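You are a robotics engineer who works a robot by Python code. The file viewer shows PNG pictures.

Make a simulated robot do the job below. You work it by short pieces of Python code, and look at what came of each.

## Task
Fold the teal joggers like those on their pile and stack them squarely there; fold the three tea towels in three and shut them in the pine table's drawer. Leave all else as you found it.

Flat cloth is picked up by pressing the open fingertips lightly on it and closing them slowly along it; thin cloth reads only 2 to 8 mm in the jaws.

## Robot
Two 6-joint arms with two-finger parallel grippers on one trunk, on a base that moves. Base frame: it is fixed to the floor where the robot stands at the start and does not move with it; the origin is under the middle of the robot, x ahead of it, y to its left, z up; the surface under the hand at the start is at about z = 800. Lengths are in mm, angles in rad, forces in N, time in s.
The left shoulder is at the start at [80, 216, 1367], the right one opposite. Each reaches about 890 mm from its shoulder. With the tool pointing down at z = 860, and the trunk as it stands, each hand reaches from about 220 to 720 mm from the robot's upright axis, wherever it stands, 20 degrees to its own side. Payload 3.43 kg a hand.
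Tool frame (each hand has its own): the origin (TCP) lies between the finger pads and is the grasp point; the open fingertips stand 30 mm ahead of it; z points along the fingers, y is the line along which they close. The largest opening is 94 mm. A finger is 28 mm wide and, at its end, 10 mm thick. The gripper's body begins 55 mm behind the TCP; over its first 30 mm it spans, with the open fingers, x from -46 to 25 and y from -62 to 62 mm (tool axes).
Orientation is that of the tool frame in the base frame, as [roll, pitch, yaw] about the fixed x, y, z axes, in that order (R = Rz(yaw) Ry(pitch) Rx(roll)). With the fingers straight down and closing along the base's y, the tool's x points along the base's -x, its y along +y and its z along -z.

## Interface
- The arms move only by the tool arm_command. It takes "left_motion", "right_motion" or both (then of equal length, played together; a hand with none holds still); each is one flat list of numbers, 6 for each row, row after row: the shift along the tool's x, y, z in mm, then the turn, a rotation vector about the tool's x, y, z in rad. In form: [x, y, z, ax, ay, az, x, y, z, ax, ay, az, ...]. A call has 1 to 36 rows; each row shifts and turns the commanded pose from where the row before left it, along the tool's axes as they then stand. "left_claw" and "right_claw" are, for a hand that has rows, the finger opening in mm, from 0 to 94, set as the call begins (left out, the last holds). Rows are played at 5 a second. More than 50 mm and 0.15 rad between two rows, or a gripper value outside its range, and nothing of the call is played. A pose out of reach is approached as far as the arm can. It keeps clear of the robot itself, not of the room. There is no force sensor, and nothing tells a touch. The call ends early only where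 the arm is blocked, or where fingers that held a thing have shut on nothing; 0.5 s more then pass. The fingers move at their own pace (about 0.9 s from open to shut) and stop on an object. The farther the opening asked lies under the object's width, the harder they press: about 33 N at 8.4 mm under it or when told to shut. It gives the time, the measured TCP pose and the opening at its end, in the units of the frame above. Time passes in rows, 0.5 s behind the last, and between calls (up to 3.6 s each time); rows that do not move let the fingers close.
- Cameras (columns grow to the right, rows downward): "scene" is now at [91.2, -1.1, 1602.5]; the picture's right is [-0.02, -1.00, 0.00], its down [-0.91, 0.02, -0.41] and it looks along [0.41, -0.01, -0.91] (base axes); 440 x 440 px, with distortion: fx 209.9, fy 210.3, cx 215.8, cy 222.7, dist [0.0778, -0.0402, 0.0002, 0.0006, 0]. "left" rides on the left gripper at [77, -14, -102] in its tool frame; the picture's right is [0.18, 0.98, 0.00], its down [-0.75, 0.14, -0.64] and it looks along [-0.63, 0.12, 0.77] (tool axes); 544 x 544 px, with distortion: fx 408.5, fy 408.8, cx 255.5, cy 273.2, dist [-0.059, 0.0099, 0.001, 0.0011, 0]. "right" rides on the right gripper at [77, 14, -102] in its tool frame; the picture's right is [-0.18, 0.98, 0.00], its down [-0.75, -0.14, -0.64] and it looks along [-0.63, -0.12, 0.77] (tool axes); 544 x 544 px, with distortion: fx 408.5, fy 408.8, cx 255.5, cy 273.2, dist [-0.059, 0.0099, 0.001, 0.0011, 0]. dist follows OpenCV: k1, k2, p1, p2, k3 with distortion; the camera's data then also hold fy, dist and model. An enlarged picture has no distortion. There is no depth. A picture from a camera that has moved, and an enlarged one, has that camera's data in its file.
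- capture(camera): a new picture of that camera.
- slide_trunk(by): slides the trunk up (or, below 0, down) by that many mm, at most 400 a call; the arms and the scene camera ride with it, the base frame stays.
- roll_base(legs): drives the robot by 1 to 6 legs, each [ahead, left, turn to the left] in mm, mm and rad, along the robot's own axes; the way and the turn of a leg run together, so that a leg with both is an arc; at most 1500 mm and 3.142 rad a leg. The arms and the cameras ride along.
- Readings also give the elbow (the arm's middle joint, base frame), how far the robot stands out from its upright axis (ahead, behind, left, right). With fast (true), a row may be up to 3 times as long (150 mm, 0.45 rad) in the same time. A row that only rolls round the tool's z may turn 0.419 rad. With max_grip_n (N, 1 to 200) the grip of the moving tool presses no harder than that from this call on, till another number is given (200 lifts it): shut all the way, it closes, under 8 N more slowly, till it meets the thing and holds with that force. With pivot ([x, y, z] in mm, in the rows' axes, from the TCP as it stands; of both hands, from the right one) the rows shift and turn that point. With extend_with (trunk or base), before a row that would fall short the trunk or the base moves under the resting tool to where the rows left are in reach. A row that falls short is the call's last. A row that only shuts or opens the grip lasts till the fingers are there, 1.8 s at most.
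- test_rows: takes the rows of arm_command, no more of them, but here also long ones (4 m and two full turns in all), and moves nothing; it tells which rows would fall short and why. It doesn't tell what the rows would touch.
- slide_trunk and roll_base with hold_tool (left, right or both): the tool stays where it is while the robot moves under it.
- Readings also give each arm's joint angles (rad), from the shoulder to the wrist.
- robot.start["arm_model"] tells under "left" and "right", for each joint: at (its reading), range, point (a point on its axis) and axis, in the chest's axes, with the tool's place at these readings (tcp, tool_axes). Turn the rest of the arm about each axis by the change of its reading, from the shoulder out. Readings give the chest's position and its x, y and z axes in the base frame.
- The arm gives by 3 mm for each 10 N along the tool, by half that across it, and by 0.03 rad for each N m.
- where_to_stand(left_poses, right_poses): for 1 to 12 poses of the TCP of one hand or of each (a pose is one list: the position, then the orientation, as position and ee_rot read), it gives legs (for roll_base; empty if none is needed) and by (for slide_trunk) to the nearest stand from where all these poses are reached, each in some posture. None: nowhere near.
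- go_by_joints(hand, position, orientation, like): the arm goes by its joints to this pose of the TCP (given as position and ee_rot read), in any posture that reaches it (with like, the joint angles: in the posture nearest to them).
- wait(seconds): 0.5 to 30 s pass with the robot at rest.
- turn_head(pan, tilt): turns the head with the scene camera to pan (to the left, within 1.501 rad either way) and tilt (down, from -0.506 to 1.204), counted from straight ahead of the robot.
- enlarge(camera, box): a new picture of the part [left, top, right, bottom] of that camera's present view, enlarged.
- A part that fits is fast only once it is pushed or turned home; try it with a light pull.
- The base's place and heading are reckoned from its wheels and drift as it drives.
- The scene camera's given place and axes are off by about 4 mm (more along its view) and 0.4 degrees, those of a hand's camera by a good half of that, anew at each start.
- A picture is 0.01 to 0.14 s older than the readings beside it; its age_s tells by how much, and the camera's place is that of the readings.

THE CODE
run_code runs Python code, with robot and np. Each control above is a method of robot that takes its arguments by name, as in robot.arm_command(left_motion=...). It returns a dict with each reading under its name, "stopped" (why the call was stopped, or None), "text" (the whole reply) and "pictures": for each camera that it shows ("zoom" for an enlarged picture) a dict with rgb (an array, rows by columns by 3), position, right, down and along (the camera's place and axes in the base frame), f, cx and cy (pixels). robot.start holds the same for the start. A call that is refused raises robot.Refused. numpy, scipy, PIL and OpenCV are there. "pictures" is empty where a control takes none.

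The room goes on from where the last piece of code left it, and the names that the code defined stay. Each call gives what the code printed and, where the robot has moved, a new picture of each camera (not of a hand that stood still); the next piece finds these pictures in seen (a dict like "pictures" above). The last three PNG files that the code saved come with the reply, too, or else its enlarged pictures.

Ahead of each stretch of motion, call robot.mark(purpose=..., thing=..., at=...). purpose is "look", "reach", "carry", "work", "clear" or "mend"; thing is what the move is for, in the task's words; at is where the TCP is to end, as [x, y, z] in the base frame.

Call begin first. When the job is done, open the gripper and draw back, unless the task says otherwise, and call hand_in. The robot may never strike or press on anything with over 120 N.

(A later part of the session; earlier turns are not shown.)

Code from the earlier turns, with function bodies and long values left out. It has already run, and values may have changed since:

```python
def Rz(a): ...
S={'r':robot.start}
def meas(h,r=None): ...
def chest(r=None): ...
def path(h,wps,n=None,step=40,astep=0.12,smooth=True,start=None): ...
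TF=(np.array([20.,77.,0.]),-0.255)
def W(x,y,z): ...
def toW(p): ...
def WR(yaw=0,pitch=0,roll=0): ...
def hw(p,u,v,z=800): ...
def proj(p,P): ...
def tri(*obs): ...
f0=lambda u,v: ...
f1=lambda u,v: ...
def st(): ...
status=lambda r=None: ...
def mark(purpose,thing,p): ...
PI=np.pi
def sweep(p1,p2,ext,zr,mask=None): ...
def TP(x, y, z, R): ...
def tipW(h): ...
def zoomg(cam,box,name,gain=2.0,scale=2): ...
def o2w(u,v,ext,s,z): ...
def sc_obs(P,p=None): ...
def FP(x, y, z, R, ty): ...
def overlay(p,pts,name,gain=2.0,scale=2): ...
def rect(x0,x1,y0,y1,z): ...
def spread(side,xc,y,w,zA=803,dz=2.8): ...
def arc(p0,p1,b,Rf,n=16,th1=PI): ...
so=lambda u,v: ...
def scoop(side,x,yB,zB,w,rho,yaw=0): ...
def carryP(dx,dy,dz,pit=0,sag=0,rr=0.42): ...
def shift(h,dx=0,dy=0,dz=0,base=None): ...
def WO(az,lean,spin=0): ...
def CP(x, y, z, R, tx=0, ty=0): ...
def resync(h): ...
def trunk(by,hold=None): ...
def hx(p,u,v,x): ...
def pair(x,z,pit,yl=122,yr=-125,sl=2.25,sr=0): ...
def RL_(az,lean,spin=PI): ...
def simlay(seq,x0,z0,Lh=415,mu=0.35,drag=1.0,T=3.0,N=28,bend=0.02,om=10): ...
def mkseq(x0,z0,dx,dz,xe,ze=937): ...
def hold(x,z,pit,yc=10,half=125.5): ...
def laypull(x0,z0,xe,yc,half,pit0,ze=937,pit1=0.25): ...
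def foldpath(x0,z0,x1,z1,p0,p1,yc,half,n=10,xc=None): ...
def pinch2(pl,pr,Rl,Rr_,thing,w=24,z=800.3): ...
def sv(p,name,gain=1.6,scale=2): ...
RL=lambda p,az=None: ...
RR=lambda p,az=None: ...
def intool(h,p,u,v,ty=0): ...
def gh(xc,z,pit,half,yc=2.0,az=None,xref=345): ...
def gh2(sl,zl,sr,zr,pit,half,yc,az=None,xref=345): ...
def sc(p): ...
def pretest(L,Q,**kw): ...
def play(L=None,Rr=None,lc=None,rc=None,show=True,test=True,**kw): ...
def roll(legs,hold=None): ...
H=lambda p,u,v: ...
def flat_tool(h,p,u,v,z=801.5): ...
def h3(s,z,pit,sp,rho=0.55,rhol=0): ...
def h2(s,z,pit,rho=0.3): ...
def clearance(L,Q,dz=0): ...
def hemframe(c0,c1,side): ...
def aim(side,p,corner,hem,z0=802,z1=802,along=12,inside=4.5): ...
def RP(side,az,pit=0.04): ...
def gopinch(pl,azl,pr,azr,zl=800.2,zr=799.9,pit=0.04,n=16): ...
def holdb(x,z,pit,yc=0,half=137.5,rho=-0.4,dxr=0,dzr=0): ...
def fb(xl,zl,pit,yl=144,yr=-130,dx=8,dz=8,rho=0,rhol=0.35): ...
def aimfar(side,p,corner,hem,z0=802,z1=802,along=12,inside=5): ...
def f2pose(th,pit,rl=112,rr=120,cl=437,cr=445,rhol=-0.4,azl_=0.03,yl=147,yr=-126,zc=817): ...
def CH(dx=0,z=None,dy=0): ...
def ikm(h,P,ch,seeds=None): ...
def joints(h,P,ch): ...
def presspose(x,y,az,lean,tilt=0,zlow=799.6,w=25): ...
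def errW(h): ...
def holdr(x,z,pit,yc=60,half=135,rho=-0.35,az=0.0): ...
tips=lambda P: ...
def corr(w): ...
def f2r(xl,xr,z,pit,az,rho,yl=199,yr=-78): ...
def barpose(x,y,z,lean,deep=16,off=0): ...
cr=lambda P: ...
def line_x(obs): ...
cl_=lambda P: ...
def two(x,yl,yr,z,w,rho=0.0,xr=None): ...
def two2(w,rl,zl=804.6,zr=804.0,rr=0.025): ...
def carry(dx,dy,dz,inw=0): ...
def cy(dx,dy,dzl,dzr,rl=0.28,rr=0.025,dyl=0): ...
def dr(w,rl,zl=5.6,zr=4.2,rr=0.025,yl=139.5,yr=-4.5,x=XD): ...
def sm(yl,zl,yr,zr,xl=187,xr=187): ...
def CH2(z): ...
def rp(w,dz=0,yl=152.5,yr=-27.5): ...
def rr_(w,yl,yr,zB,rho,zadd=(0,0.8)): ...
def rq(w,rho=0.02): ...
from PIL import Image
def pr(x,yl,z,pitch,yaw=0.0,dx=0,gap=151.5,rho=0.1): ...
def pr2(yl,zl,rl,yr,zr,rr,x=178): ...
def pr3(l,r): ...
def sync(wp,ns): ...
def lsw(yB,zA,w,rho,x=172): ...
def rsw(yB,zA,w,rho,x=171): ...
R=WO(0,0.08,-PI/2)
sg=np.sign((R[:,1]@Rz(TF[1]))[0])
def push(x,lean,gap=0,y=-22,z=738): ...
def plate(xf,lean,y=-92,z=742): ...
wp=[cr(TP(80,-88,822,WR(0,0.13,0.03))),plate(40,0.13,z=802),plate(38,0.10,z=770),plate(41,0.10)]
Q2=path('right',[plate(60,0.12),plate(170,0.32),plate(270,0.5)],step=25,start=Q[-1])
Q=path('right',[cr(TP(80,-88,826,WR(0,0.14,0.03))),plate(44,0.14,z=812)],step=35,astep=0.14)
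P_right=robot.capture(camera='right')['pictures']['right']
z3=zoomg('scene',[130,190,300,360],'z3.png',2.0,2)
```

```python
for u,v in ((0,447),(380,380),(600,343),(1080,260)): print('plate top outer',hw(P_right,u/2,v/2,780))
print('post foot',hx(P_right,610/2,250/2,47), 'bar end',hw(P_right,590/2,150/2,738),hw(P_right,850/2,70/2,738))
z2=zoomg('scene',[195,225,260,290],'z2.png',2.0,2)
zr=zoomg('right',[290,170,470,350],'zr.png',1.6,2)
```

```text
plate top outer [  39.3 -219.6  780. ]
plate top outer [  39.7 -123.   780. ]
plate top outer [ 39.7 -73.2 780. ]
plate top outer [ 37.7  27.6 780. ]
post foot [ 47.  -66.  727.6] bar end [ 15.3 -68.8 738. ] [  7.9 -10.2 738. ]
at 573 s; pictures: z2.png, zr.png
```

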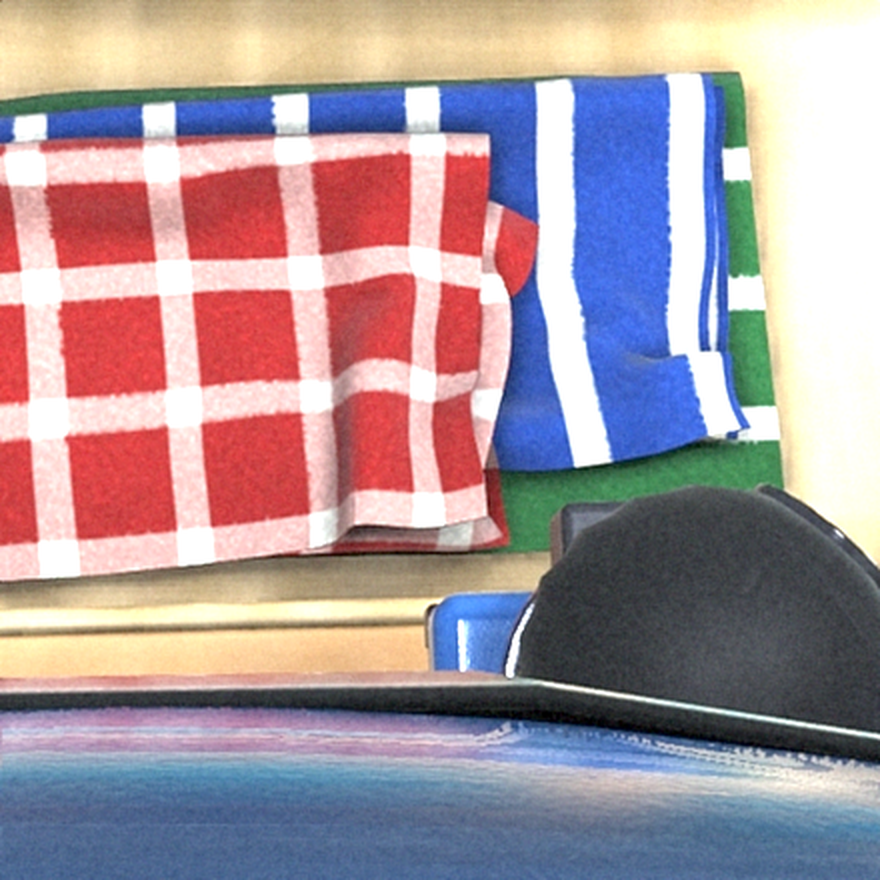

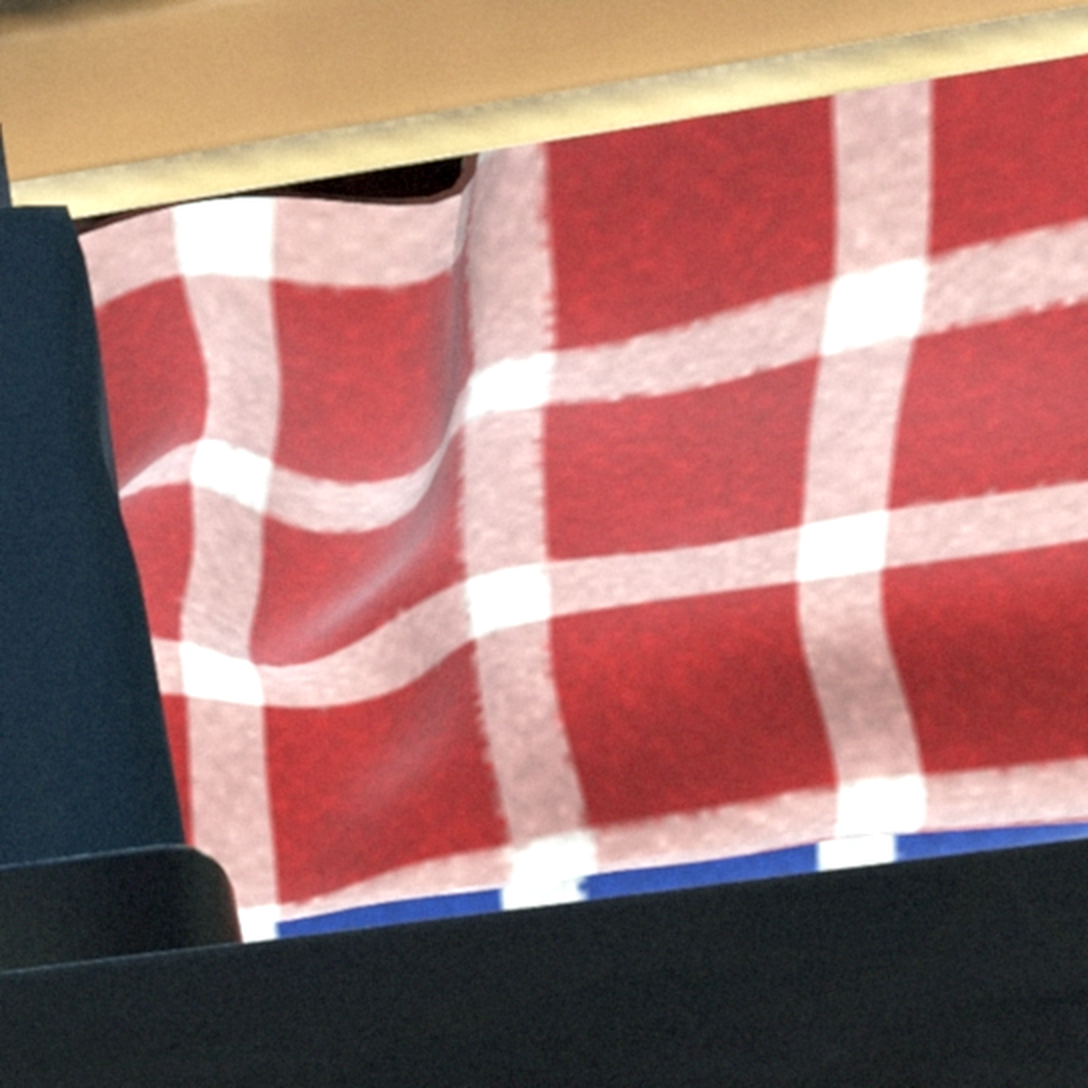

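```python
print('wave',tri((z2,372/2,372/2),(zr,375/2,505/2)))
print('S6c2',tri((z2,316/2,396/2),(zr,508/2,383/2)))
print('S7c3',tri((z2,425/2,262/2),(zr,222/2,675/2)))
print('S5c3',tri((z2,175/2,276/2),(zr,843/2,547/2)))
print('S5c4',tri((z2,162/2,160/2),(zr,880/2,805/2)))
print('S6c4',tri((z2,293/2,150/2),(zr,552/2,853/2)))
print('hem wave',tri((z2,360/2,527/2),(zr,440/2,200/2)))
Y=-100
Q=path('right',[plate(33,0.10,y=Y,z=795),plate(33,0.08,y=Y,z=765),plate(35,0.08,y=Y,z=744)],step=25,astep=0.14)
print(len(Q),pretest(None,Q))
Q2=path('right',[plate(60,0.11,y=Y),plate(170,0.32,y=Y),plate(262,0.5,y=Y)],step=22,start=Q[-1])
print(len(Q2),pretest(None,Q+Q2))
```

```text
wave (array([155. , -37.7, 723. ]), [2.8, 2.8])
S6c2 (array([151.6, -19.2, 708.8]), [2.2, 2.2])
S7c3 (array([193.7, -56.9, 714.5]), [2.9, 2.9])
S5c3 (array([193.5,  26.6, 707. ]), [1.4, 1.4])
S5c4 (array([226.8,  29.9, 726.7]), [1.3, 1.3])
S6c4 (array([229.7, -13.9, 725.6]), [2.1, 2.1])
hem wave (array([104.7, -31.7, 727.6]), [2.7, 2.7])
4 right hand would fall short: row 1, 2 (row 1: the arm would meet the robot's body; short by 6.0 mm and 0.017 rad; another posture of the arm reaches the last pose; with extend_with the robot looks for a place from which the rows are in reach)
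12 right hand would fall short: row 1, 2 (row 1: the arm would meet the robot's body; short by 6.0 mm and 0.017 rad; another posture of the arm reaches the last pose; with extend_with the robot looks for a place from which the rows are in reach)
at 573 s; pictures: scene
```

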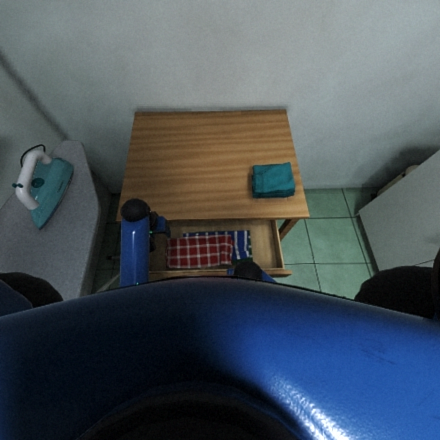

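```python
Y=-108
for l0,l1 in ((0.05,0.03),(0.03,0.0)):
    Q=path('right',[plate(34,l0,y=Y,z=796),plate(33,l1,y=Y,z=770),plate(34,l1,y=Y,z=746)],step=25,astep=0.14)
    Q2=path('right',[plate(60,0.11,y=Y),plate(170,0.32,y=Y),plate(262,0.5,y=Y)],step=22,start=Q[-1])
    t=pretest(None,Q+Q2); print(l0,l1,len(Q),len(Q2),t)
    if 'every row' in t: break
```

```text
0.05 0.03 4 12 every row is in reach
at 573 s; pictures: scene
```

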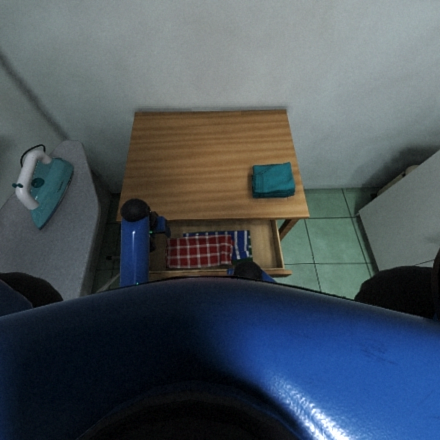

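```python
mark('reach','drawer',Q[-1][0])
r=play(None,Q)
assert abs(errW('right')[2])<4
Q2=path('right',[plate(60,0.11,y=Y),plate(170,0.32,y=Y),plate(262,0.5,y=Y)],step=22)
mark('work','drawer',plate(285,0.52,y=Y)[0])
r=play(None,Q2)
z3=zoomg('scene',[130,170,310,350],'z3.png',2.0,2)
print(tipW('right'))
```

```text
t 574.1 
left W [197.2 201.7 866.2] w 50.2 err [-0.7 -1.7  2.1] rot err [ 0.002 -0.001  0.002] q [ 0.01 -0.17  0.    2.07  0.08 -1.82  0.03]
right W [  18.9 -107.8  777.4] w 3.2 err [-0.5 -0.8  2.5] rot err [0.004 0.001 0.001] q [-0.72 -0.53  0.    2.05 -0.02 -1.5   0.71]
t 577.0 
left W [195.9 201.8 866.8] w 50.2 err [-2.  -1.6  2.7] rot err [ 0.001 -0.003  0.002] q [ 0.01 -0.17  0.    2.07  0.08 -1.82  0.03]
right W [ 228.6 -108.6  763.2] w 3.4 err [-7.1 -1.6  2.3] rot err [ 0.001  0.017 -0.   ] q [-0.42 -0.23  0.    1.73 -0.22 -1.06  0.47]
[ 242.5 -108.6  736.6]
at 577 s; pictures: scene, right, z3.png
```

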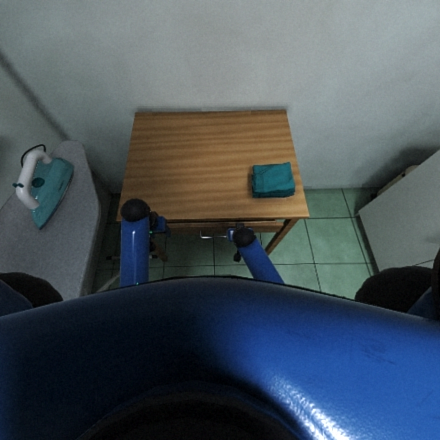

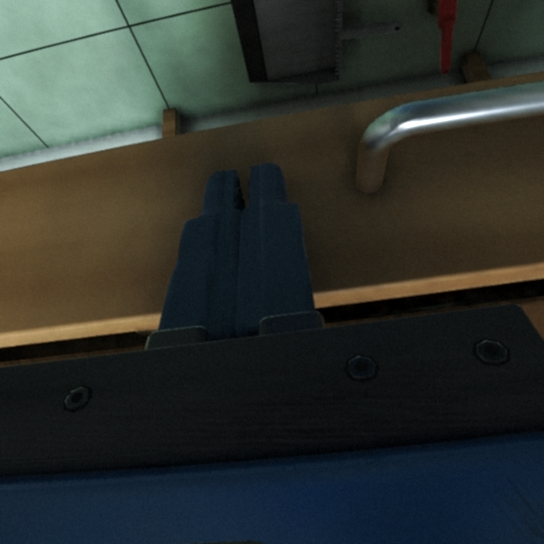

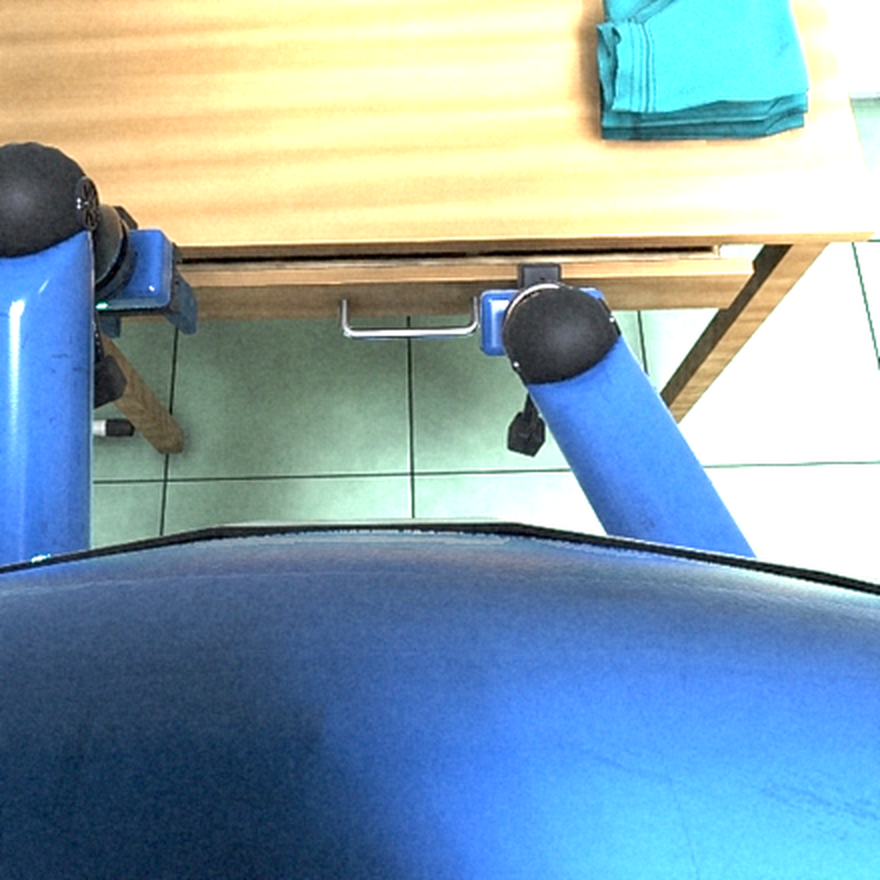

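```python
def corner():
    p,R=meas('right'); return toW(p+30*R[:,2]-14*R[:,0]).round(1)
print(corner())
Q=path('right',[plate(280,0.53,y=Y),plate(293,0.54,y=Y)],n=4)
r=play(None,Q); print(corner())
z3=zoomg('scene',[160,195,300,265],'z3.png',2.0,2)
```

```text
[ 254.9 -108.6  743.1]
t 578.3 
left W [195.8 201.7 866.8] w 50.2 err [-2.1 -1.7  2.7] rot err [ 0.001 -0.003  0.002] q [ 0.01 -0.17  0.    2.07  0.08 -1.82  0.03]
right W [ 258.7 -108.5  762.1] w 3.4 err [-7.1 -1.5  2.3] rot err [-0.001  0.017  0.003] q [-0.39 -0.17  0.    1.66 -0.22 -1.01  0.45]
[ 285.9 -108.6  743.1]
at 578 s; pictures: scene, right, z3.png
```

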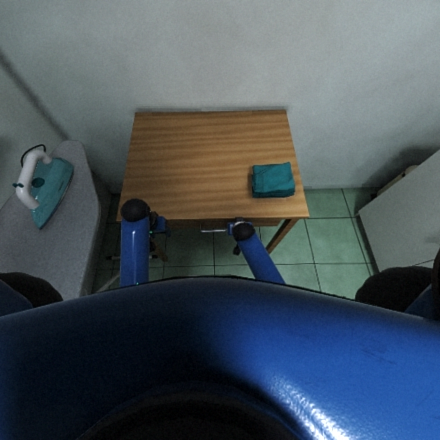

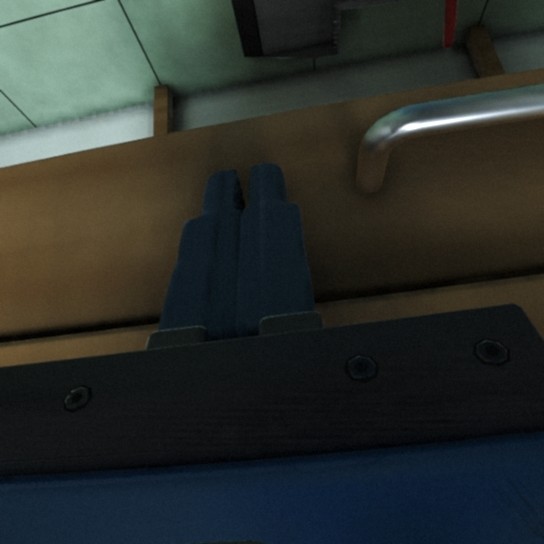

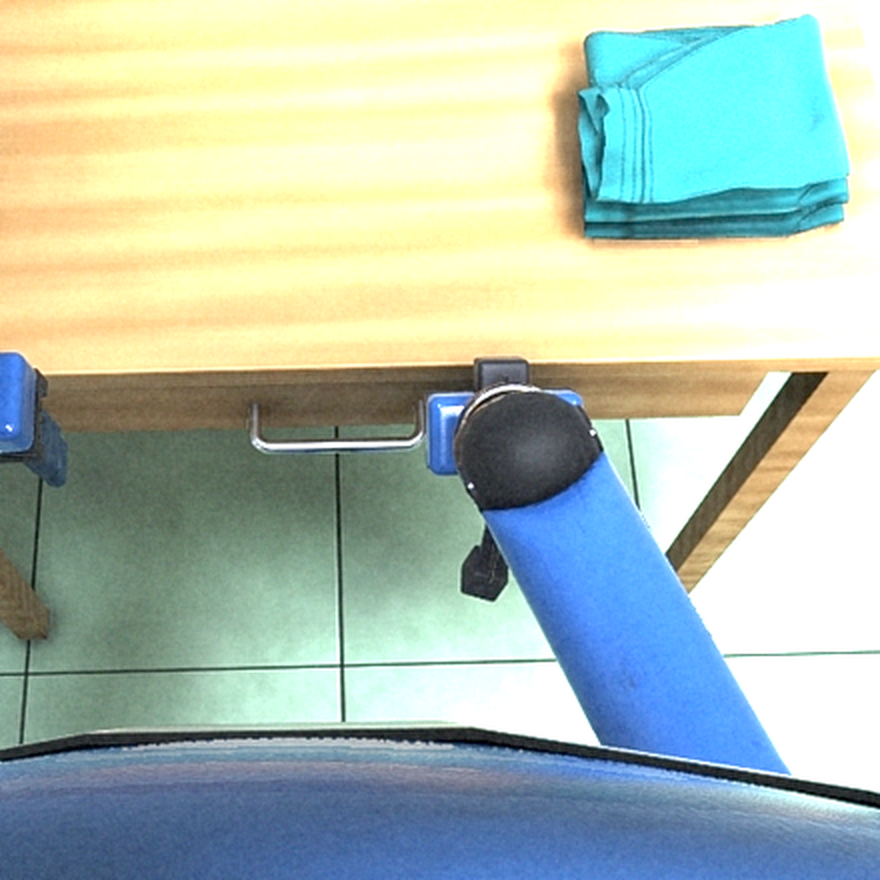

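```python
Q=path('right',[plate(299,0.54,y=Y)],n=2,smooth=False)
r=play(None,Q); print(corner())
```

```text
t 579.0 
left W [195.8 201.7 866.9] w 50.2 err [-2.1 -1.7  2.8] rot err [ 0.001 -0.003  0.002] q [ 0.01 -0.17  0.    2.07  0.08 -1.82  0.03]
right W [ 265.1 -108.5  762.1] w 3.4 err [-6.7 -1.5  2.3] rot err [-0.001  0.017  0.003] q [-0.38 -0.15  0.    1.64 -0.22 -1.01  0.44]
[ 292.3 -108.5  743.1]
at 579 s; pictures: scene, right
```

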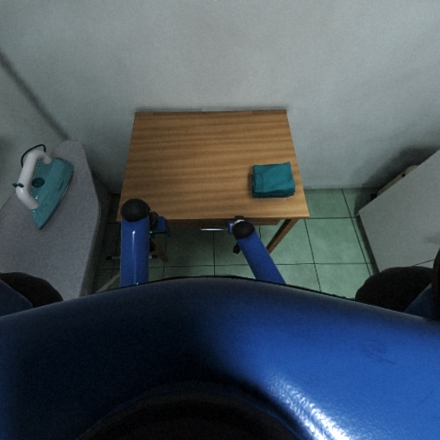

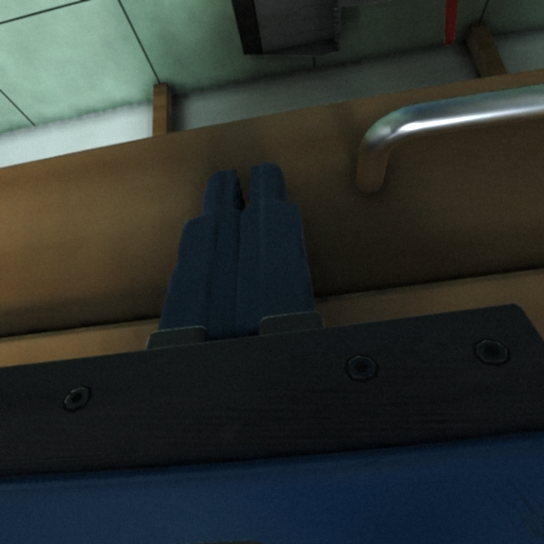

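```python
z4=zoomg('scene',[160,195,300,265],'z4.png',2.0,2)
P_right=robot.capture(camera='right')['pictures']['right']
Image.fromarray((255*np.clip(P_right['rgb']/255.*2.4,0,1)**0.8).astype(np.uint8)).resize((1088,1088),Image.LANCZOS).save('right.png')
import cv2
def sh(a,b,box):
    x0,y0,x1,y1=box
    A=a['rgb'][y0:y1,x0:x1].mean(-1).astype(np.float32); B=b['rgb'][y0:y1,x0:x1].mean(-1).astype(np.float32)
    return np.round(cv2.phaseCorrelate(A,B,cv2.createHanningWindow(A.shape[::-1],cv2.CV_32F))[0],2)
print('pile',sh(z3,z4,(280,0,440,130)),'floor',sh(z3,z4,(120,290,220,355)),'handle',sh(z3,z4,(115,205,175,240)))
print('bar',hw(z4,335/2,438/2,738),hw(z3,335/2,446/2,738))
print('bar hand',hw(P_right,470,106,738),hw(P_right,540,97,738),'post foot',hw(P_right,369,186,738))
```

```text
pile [0.04 0.58] floor [ 0.   -0.04] handle [-0.17 -4.33]
bar [253.1   3.2 738. ] [247.    3.3 738. ]
bar hand [240.5 -44.6 738. ] [241.1 -25.8 738. ] post foot [274.4 -68.2 738. ]
at 579 s; pictures: z4.png, right.png
```

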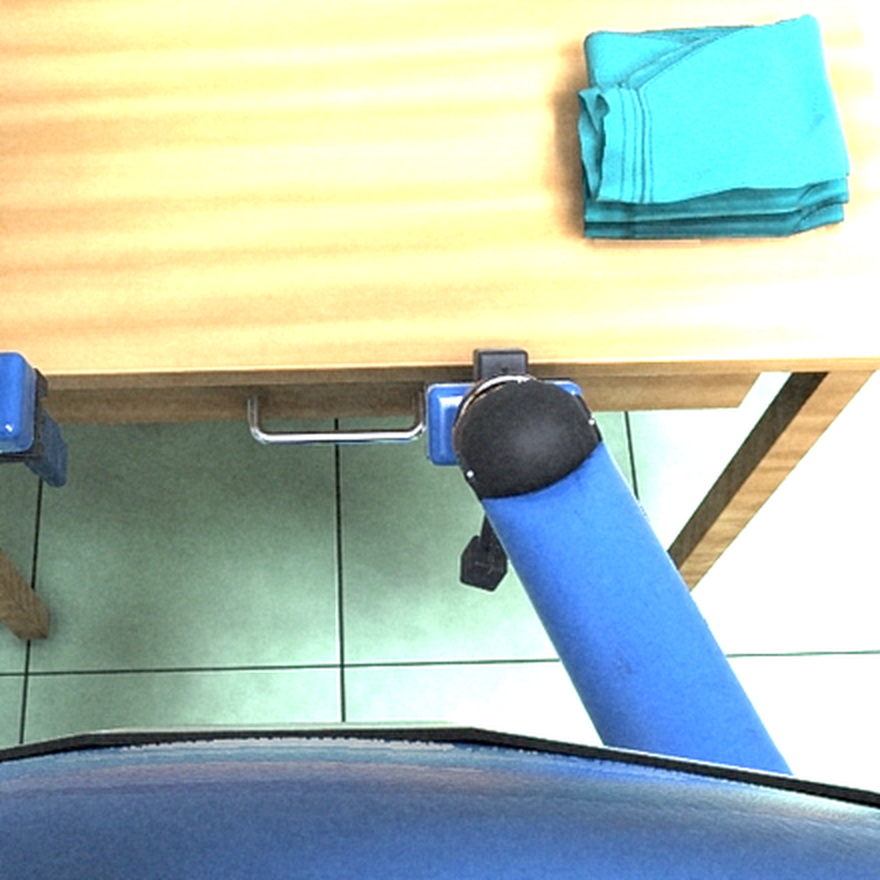

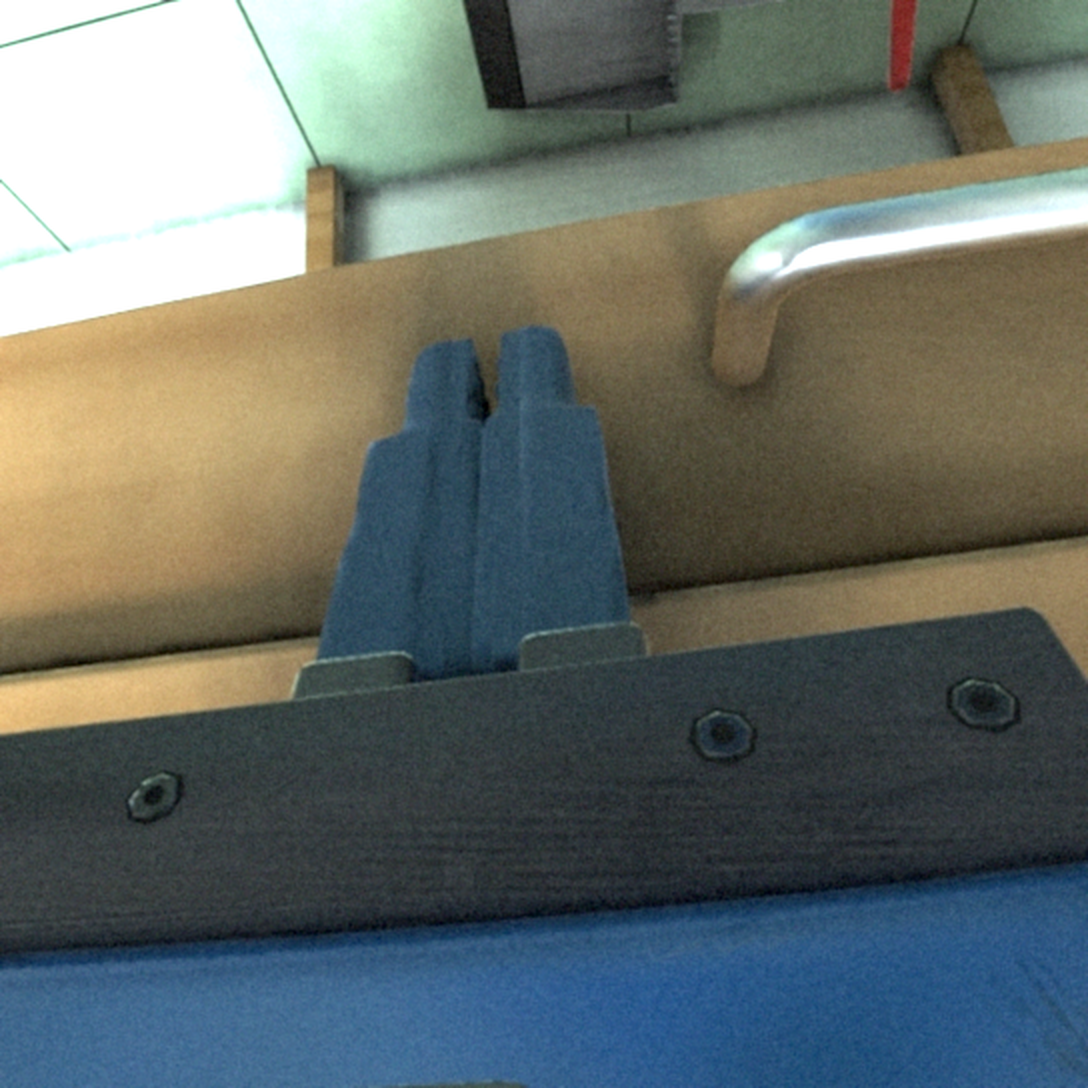

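```python
Q=path('right',[plate(305,0.65,y=Y)],n=3,smooth=False)
r=play(None,Q); print(corner())
z5=zoomg('scene',[160,195,300,265],'z5.png',2.0,2)
print('pile',sh(z4,z5,(280,0,440,130)),'floor',sh(z4,z5,(120,290,220,355)),'handle',sh(z4,z5,(115,205,175,240)))
```

```text
t 580.1 
left W [194.8 201.9 867.2] w 50.2 err [-3.1 -1.5  3.1] rot err [ 0.001 -0.005  0.002] q [ 0.01 -0.17  0.    2.07  0.08 -1.82  0.03]
right W [ 263.6 -108.6  759. ] w 3.4 err [-12.4  -1.6   2.3] rot err [0.002 0.018 0.003] q [-0.4  -0.19  0.    1.63 -0.3  -0.87  0.52]
[ 292.6 -108.6  743.1]
pile [-0.09  0.34] floor [-0.05 -0.01] handle [ 0.32 -0.85]
at 580 s; pictures: scene, right, z5.png
```

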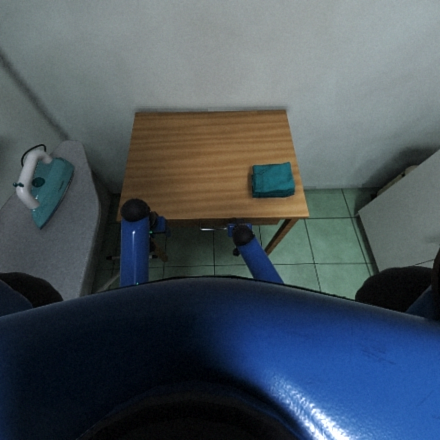

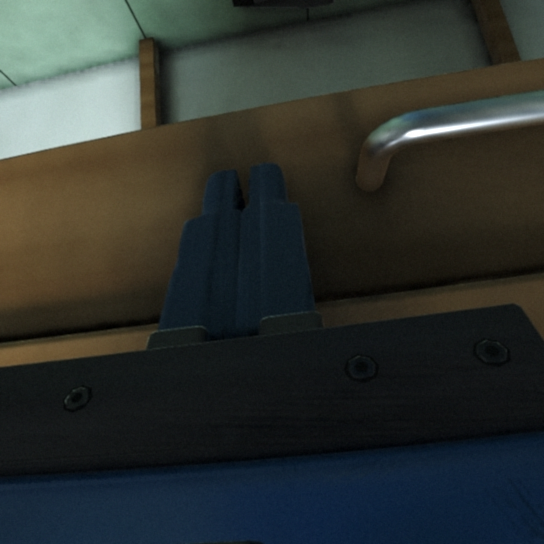

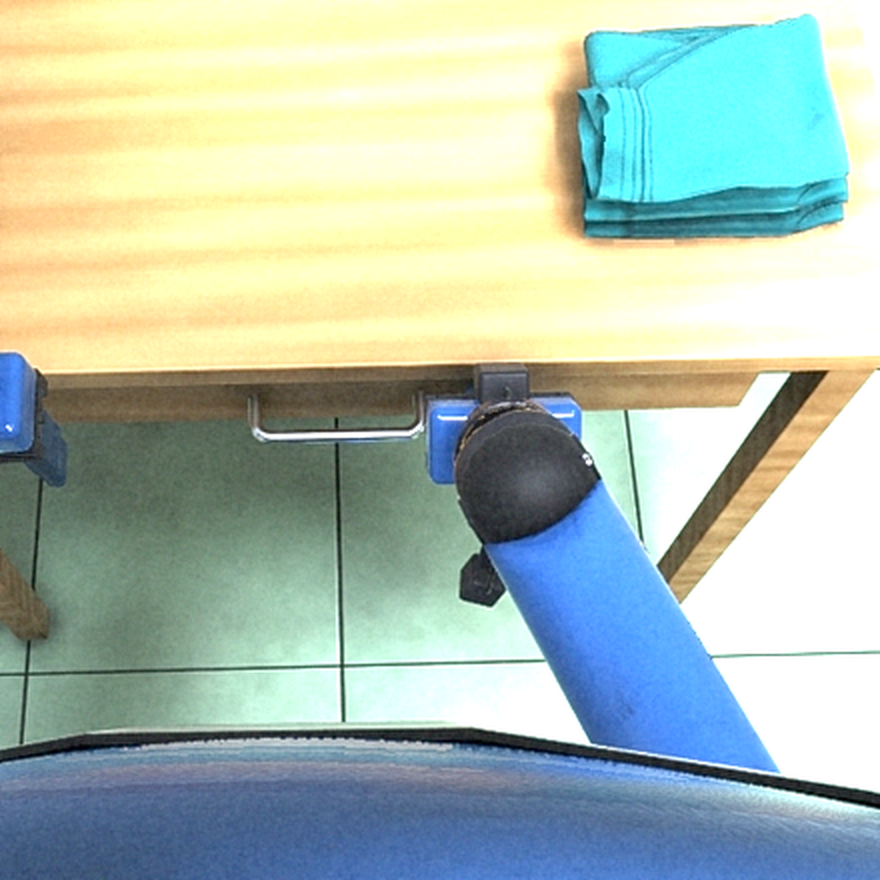

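```python
Q=path('right',[plate(255,0.6,y=Y,z=752),cr(TP(175,-150,835,WR(0,0.2,0)))],step=30)
mark('clear','drawer',Q[-1][0])
r=play(None,Q,rc=60,max_grip_n=200)
z6=zoomg('scene',[105,95,325,315],'z6.png',1.7,2)
z7=zoomg('scene',[240,150,305,215],'z7.png',1.6,2)
z8=zoomg('scene',[160,195,300,265],'z8.png',2.0,2)
print('handle',sh(z5,z8,(115,205,175,240)),'bar',hw(z8,335/2,436/2,738))
```

```text
t 581.9 
left W [197.5 201.7 866. ] w 50.2 err [-0.4 -1.6  1.9] rot err [ 0.002 -0.001  0.003] q [ 0.01 -0.17  0.    2.07  0.08 -1.82  0.03]
right W [ 168.2 -150.1  866.1] w 60.3 err [-1.1 -1.1  2.4] rot err [-0.     0.001  0.001] q [-0.27 -0.29  0.    2.16 -0.05 -1.68  0.25]
handle [0.08 1.5 ] bar [255.5   3.  738. ]
at 582 s; pictures: scene, right, z6.png, z7.png, z8.png
```

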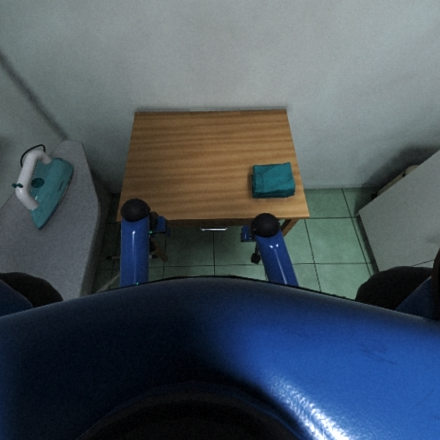

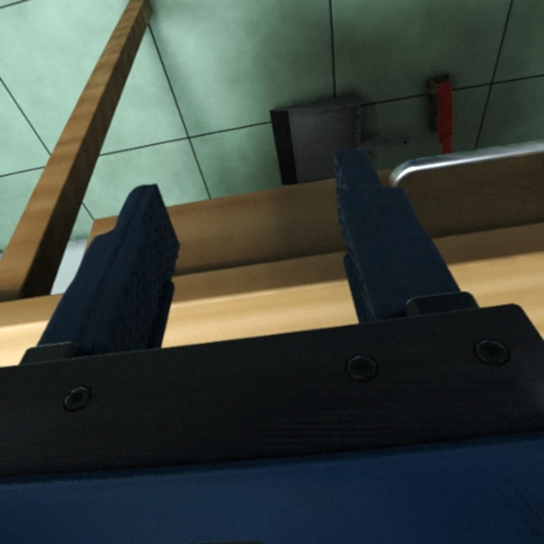

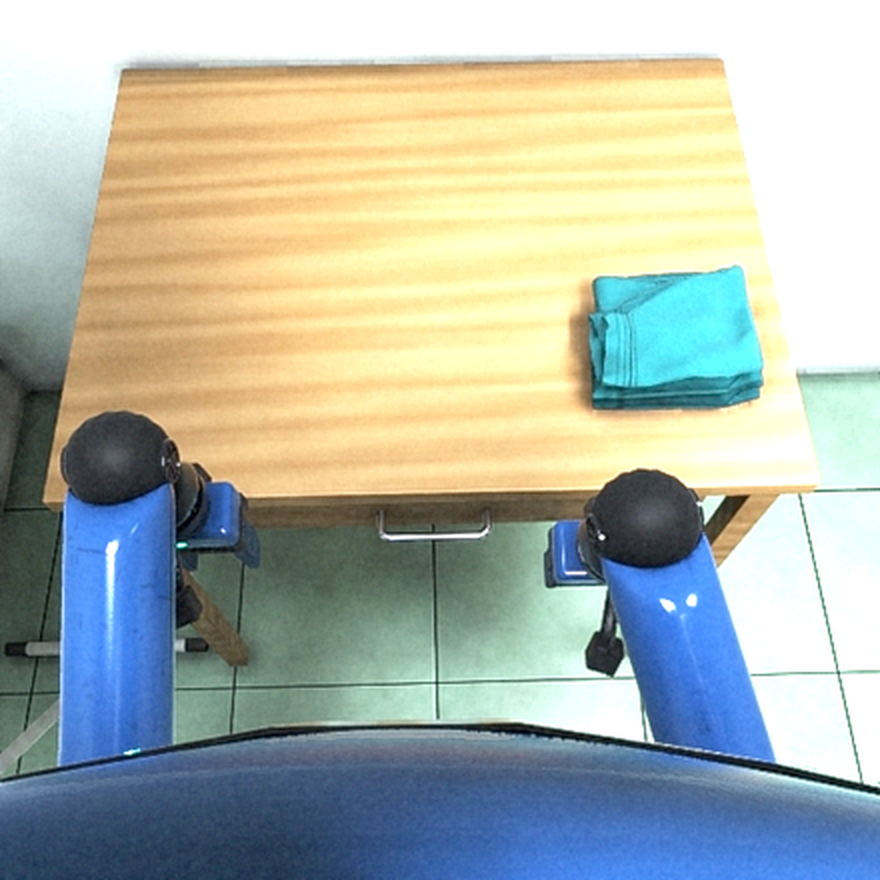

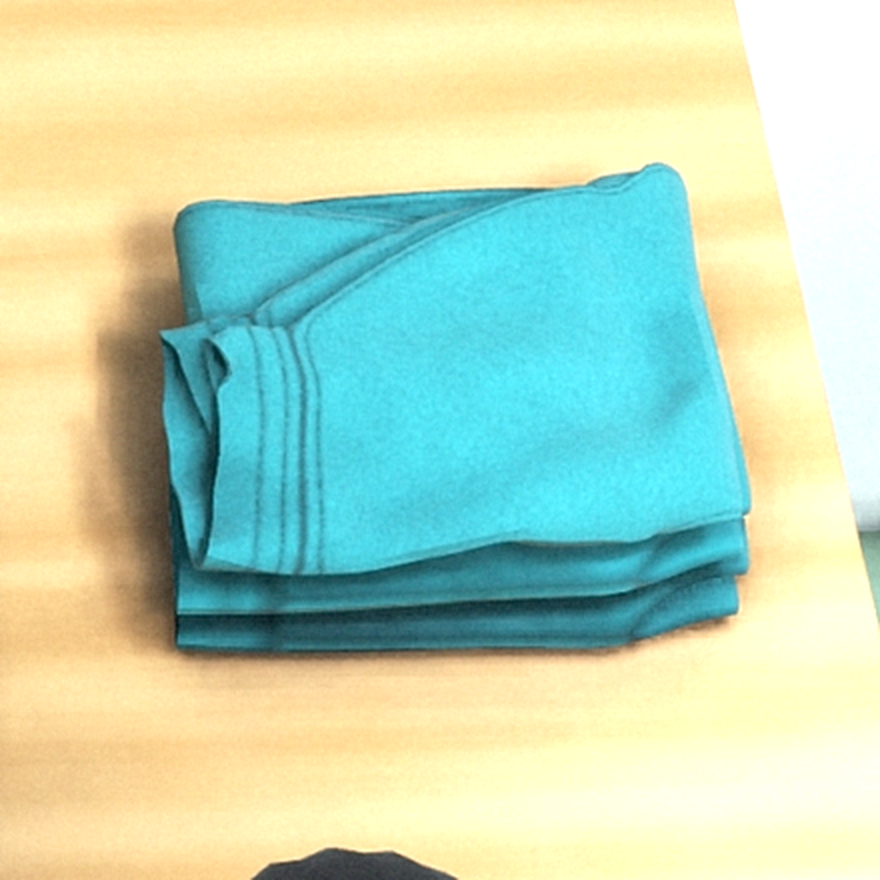

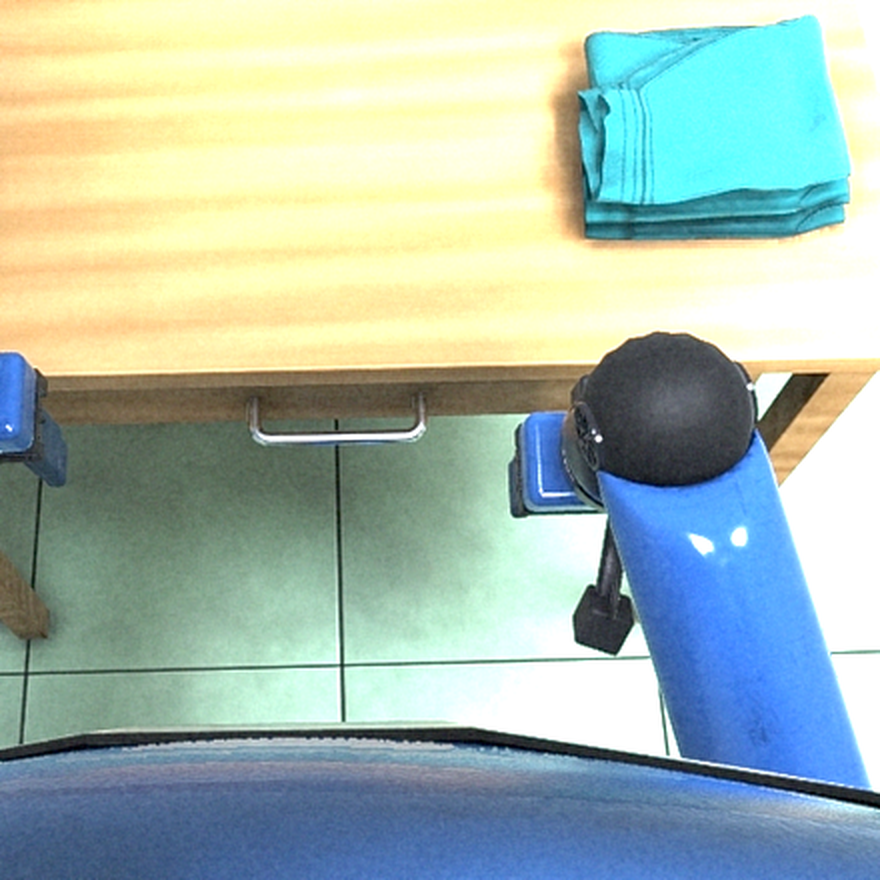

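Request:
hand_in()

```text
Handed in.
```

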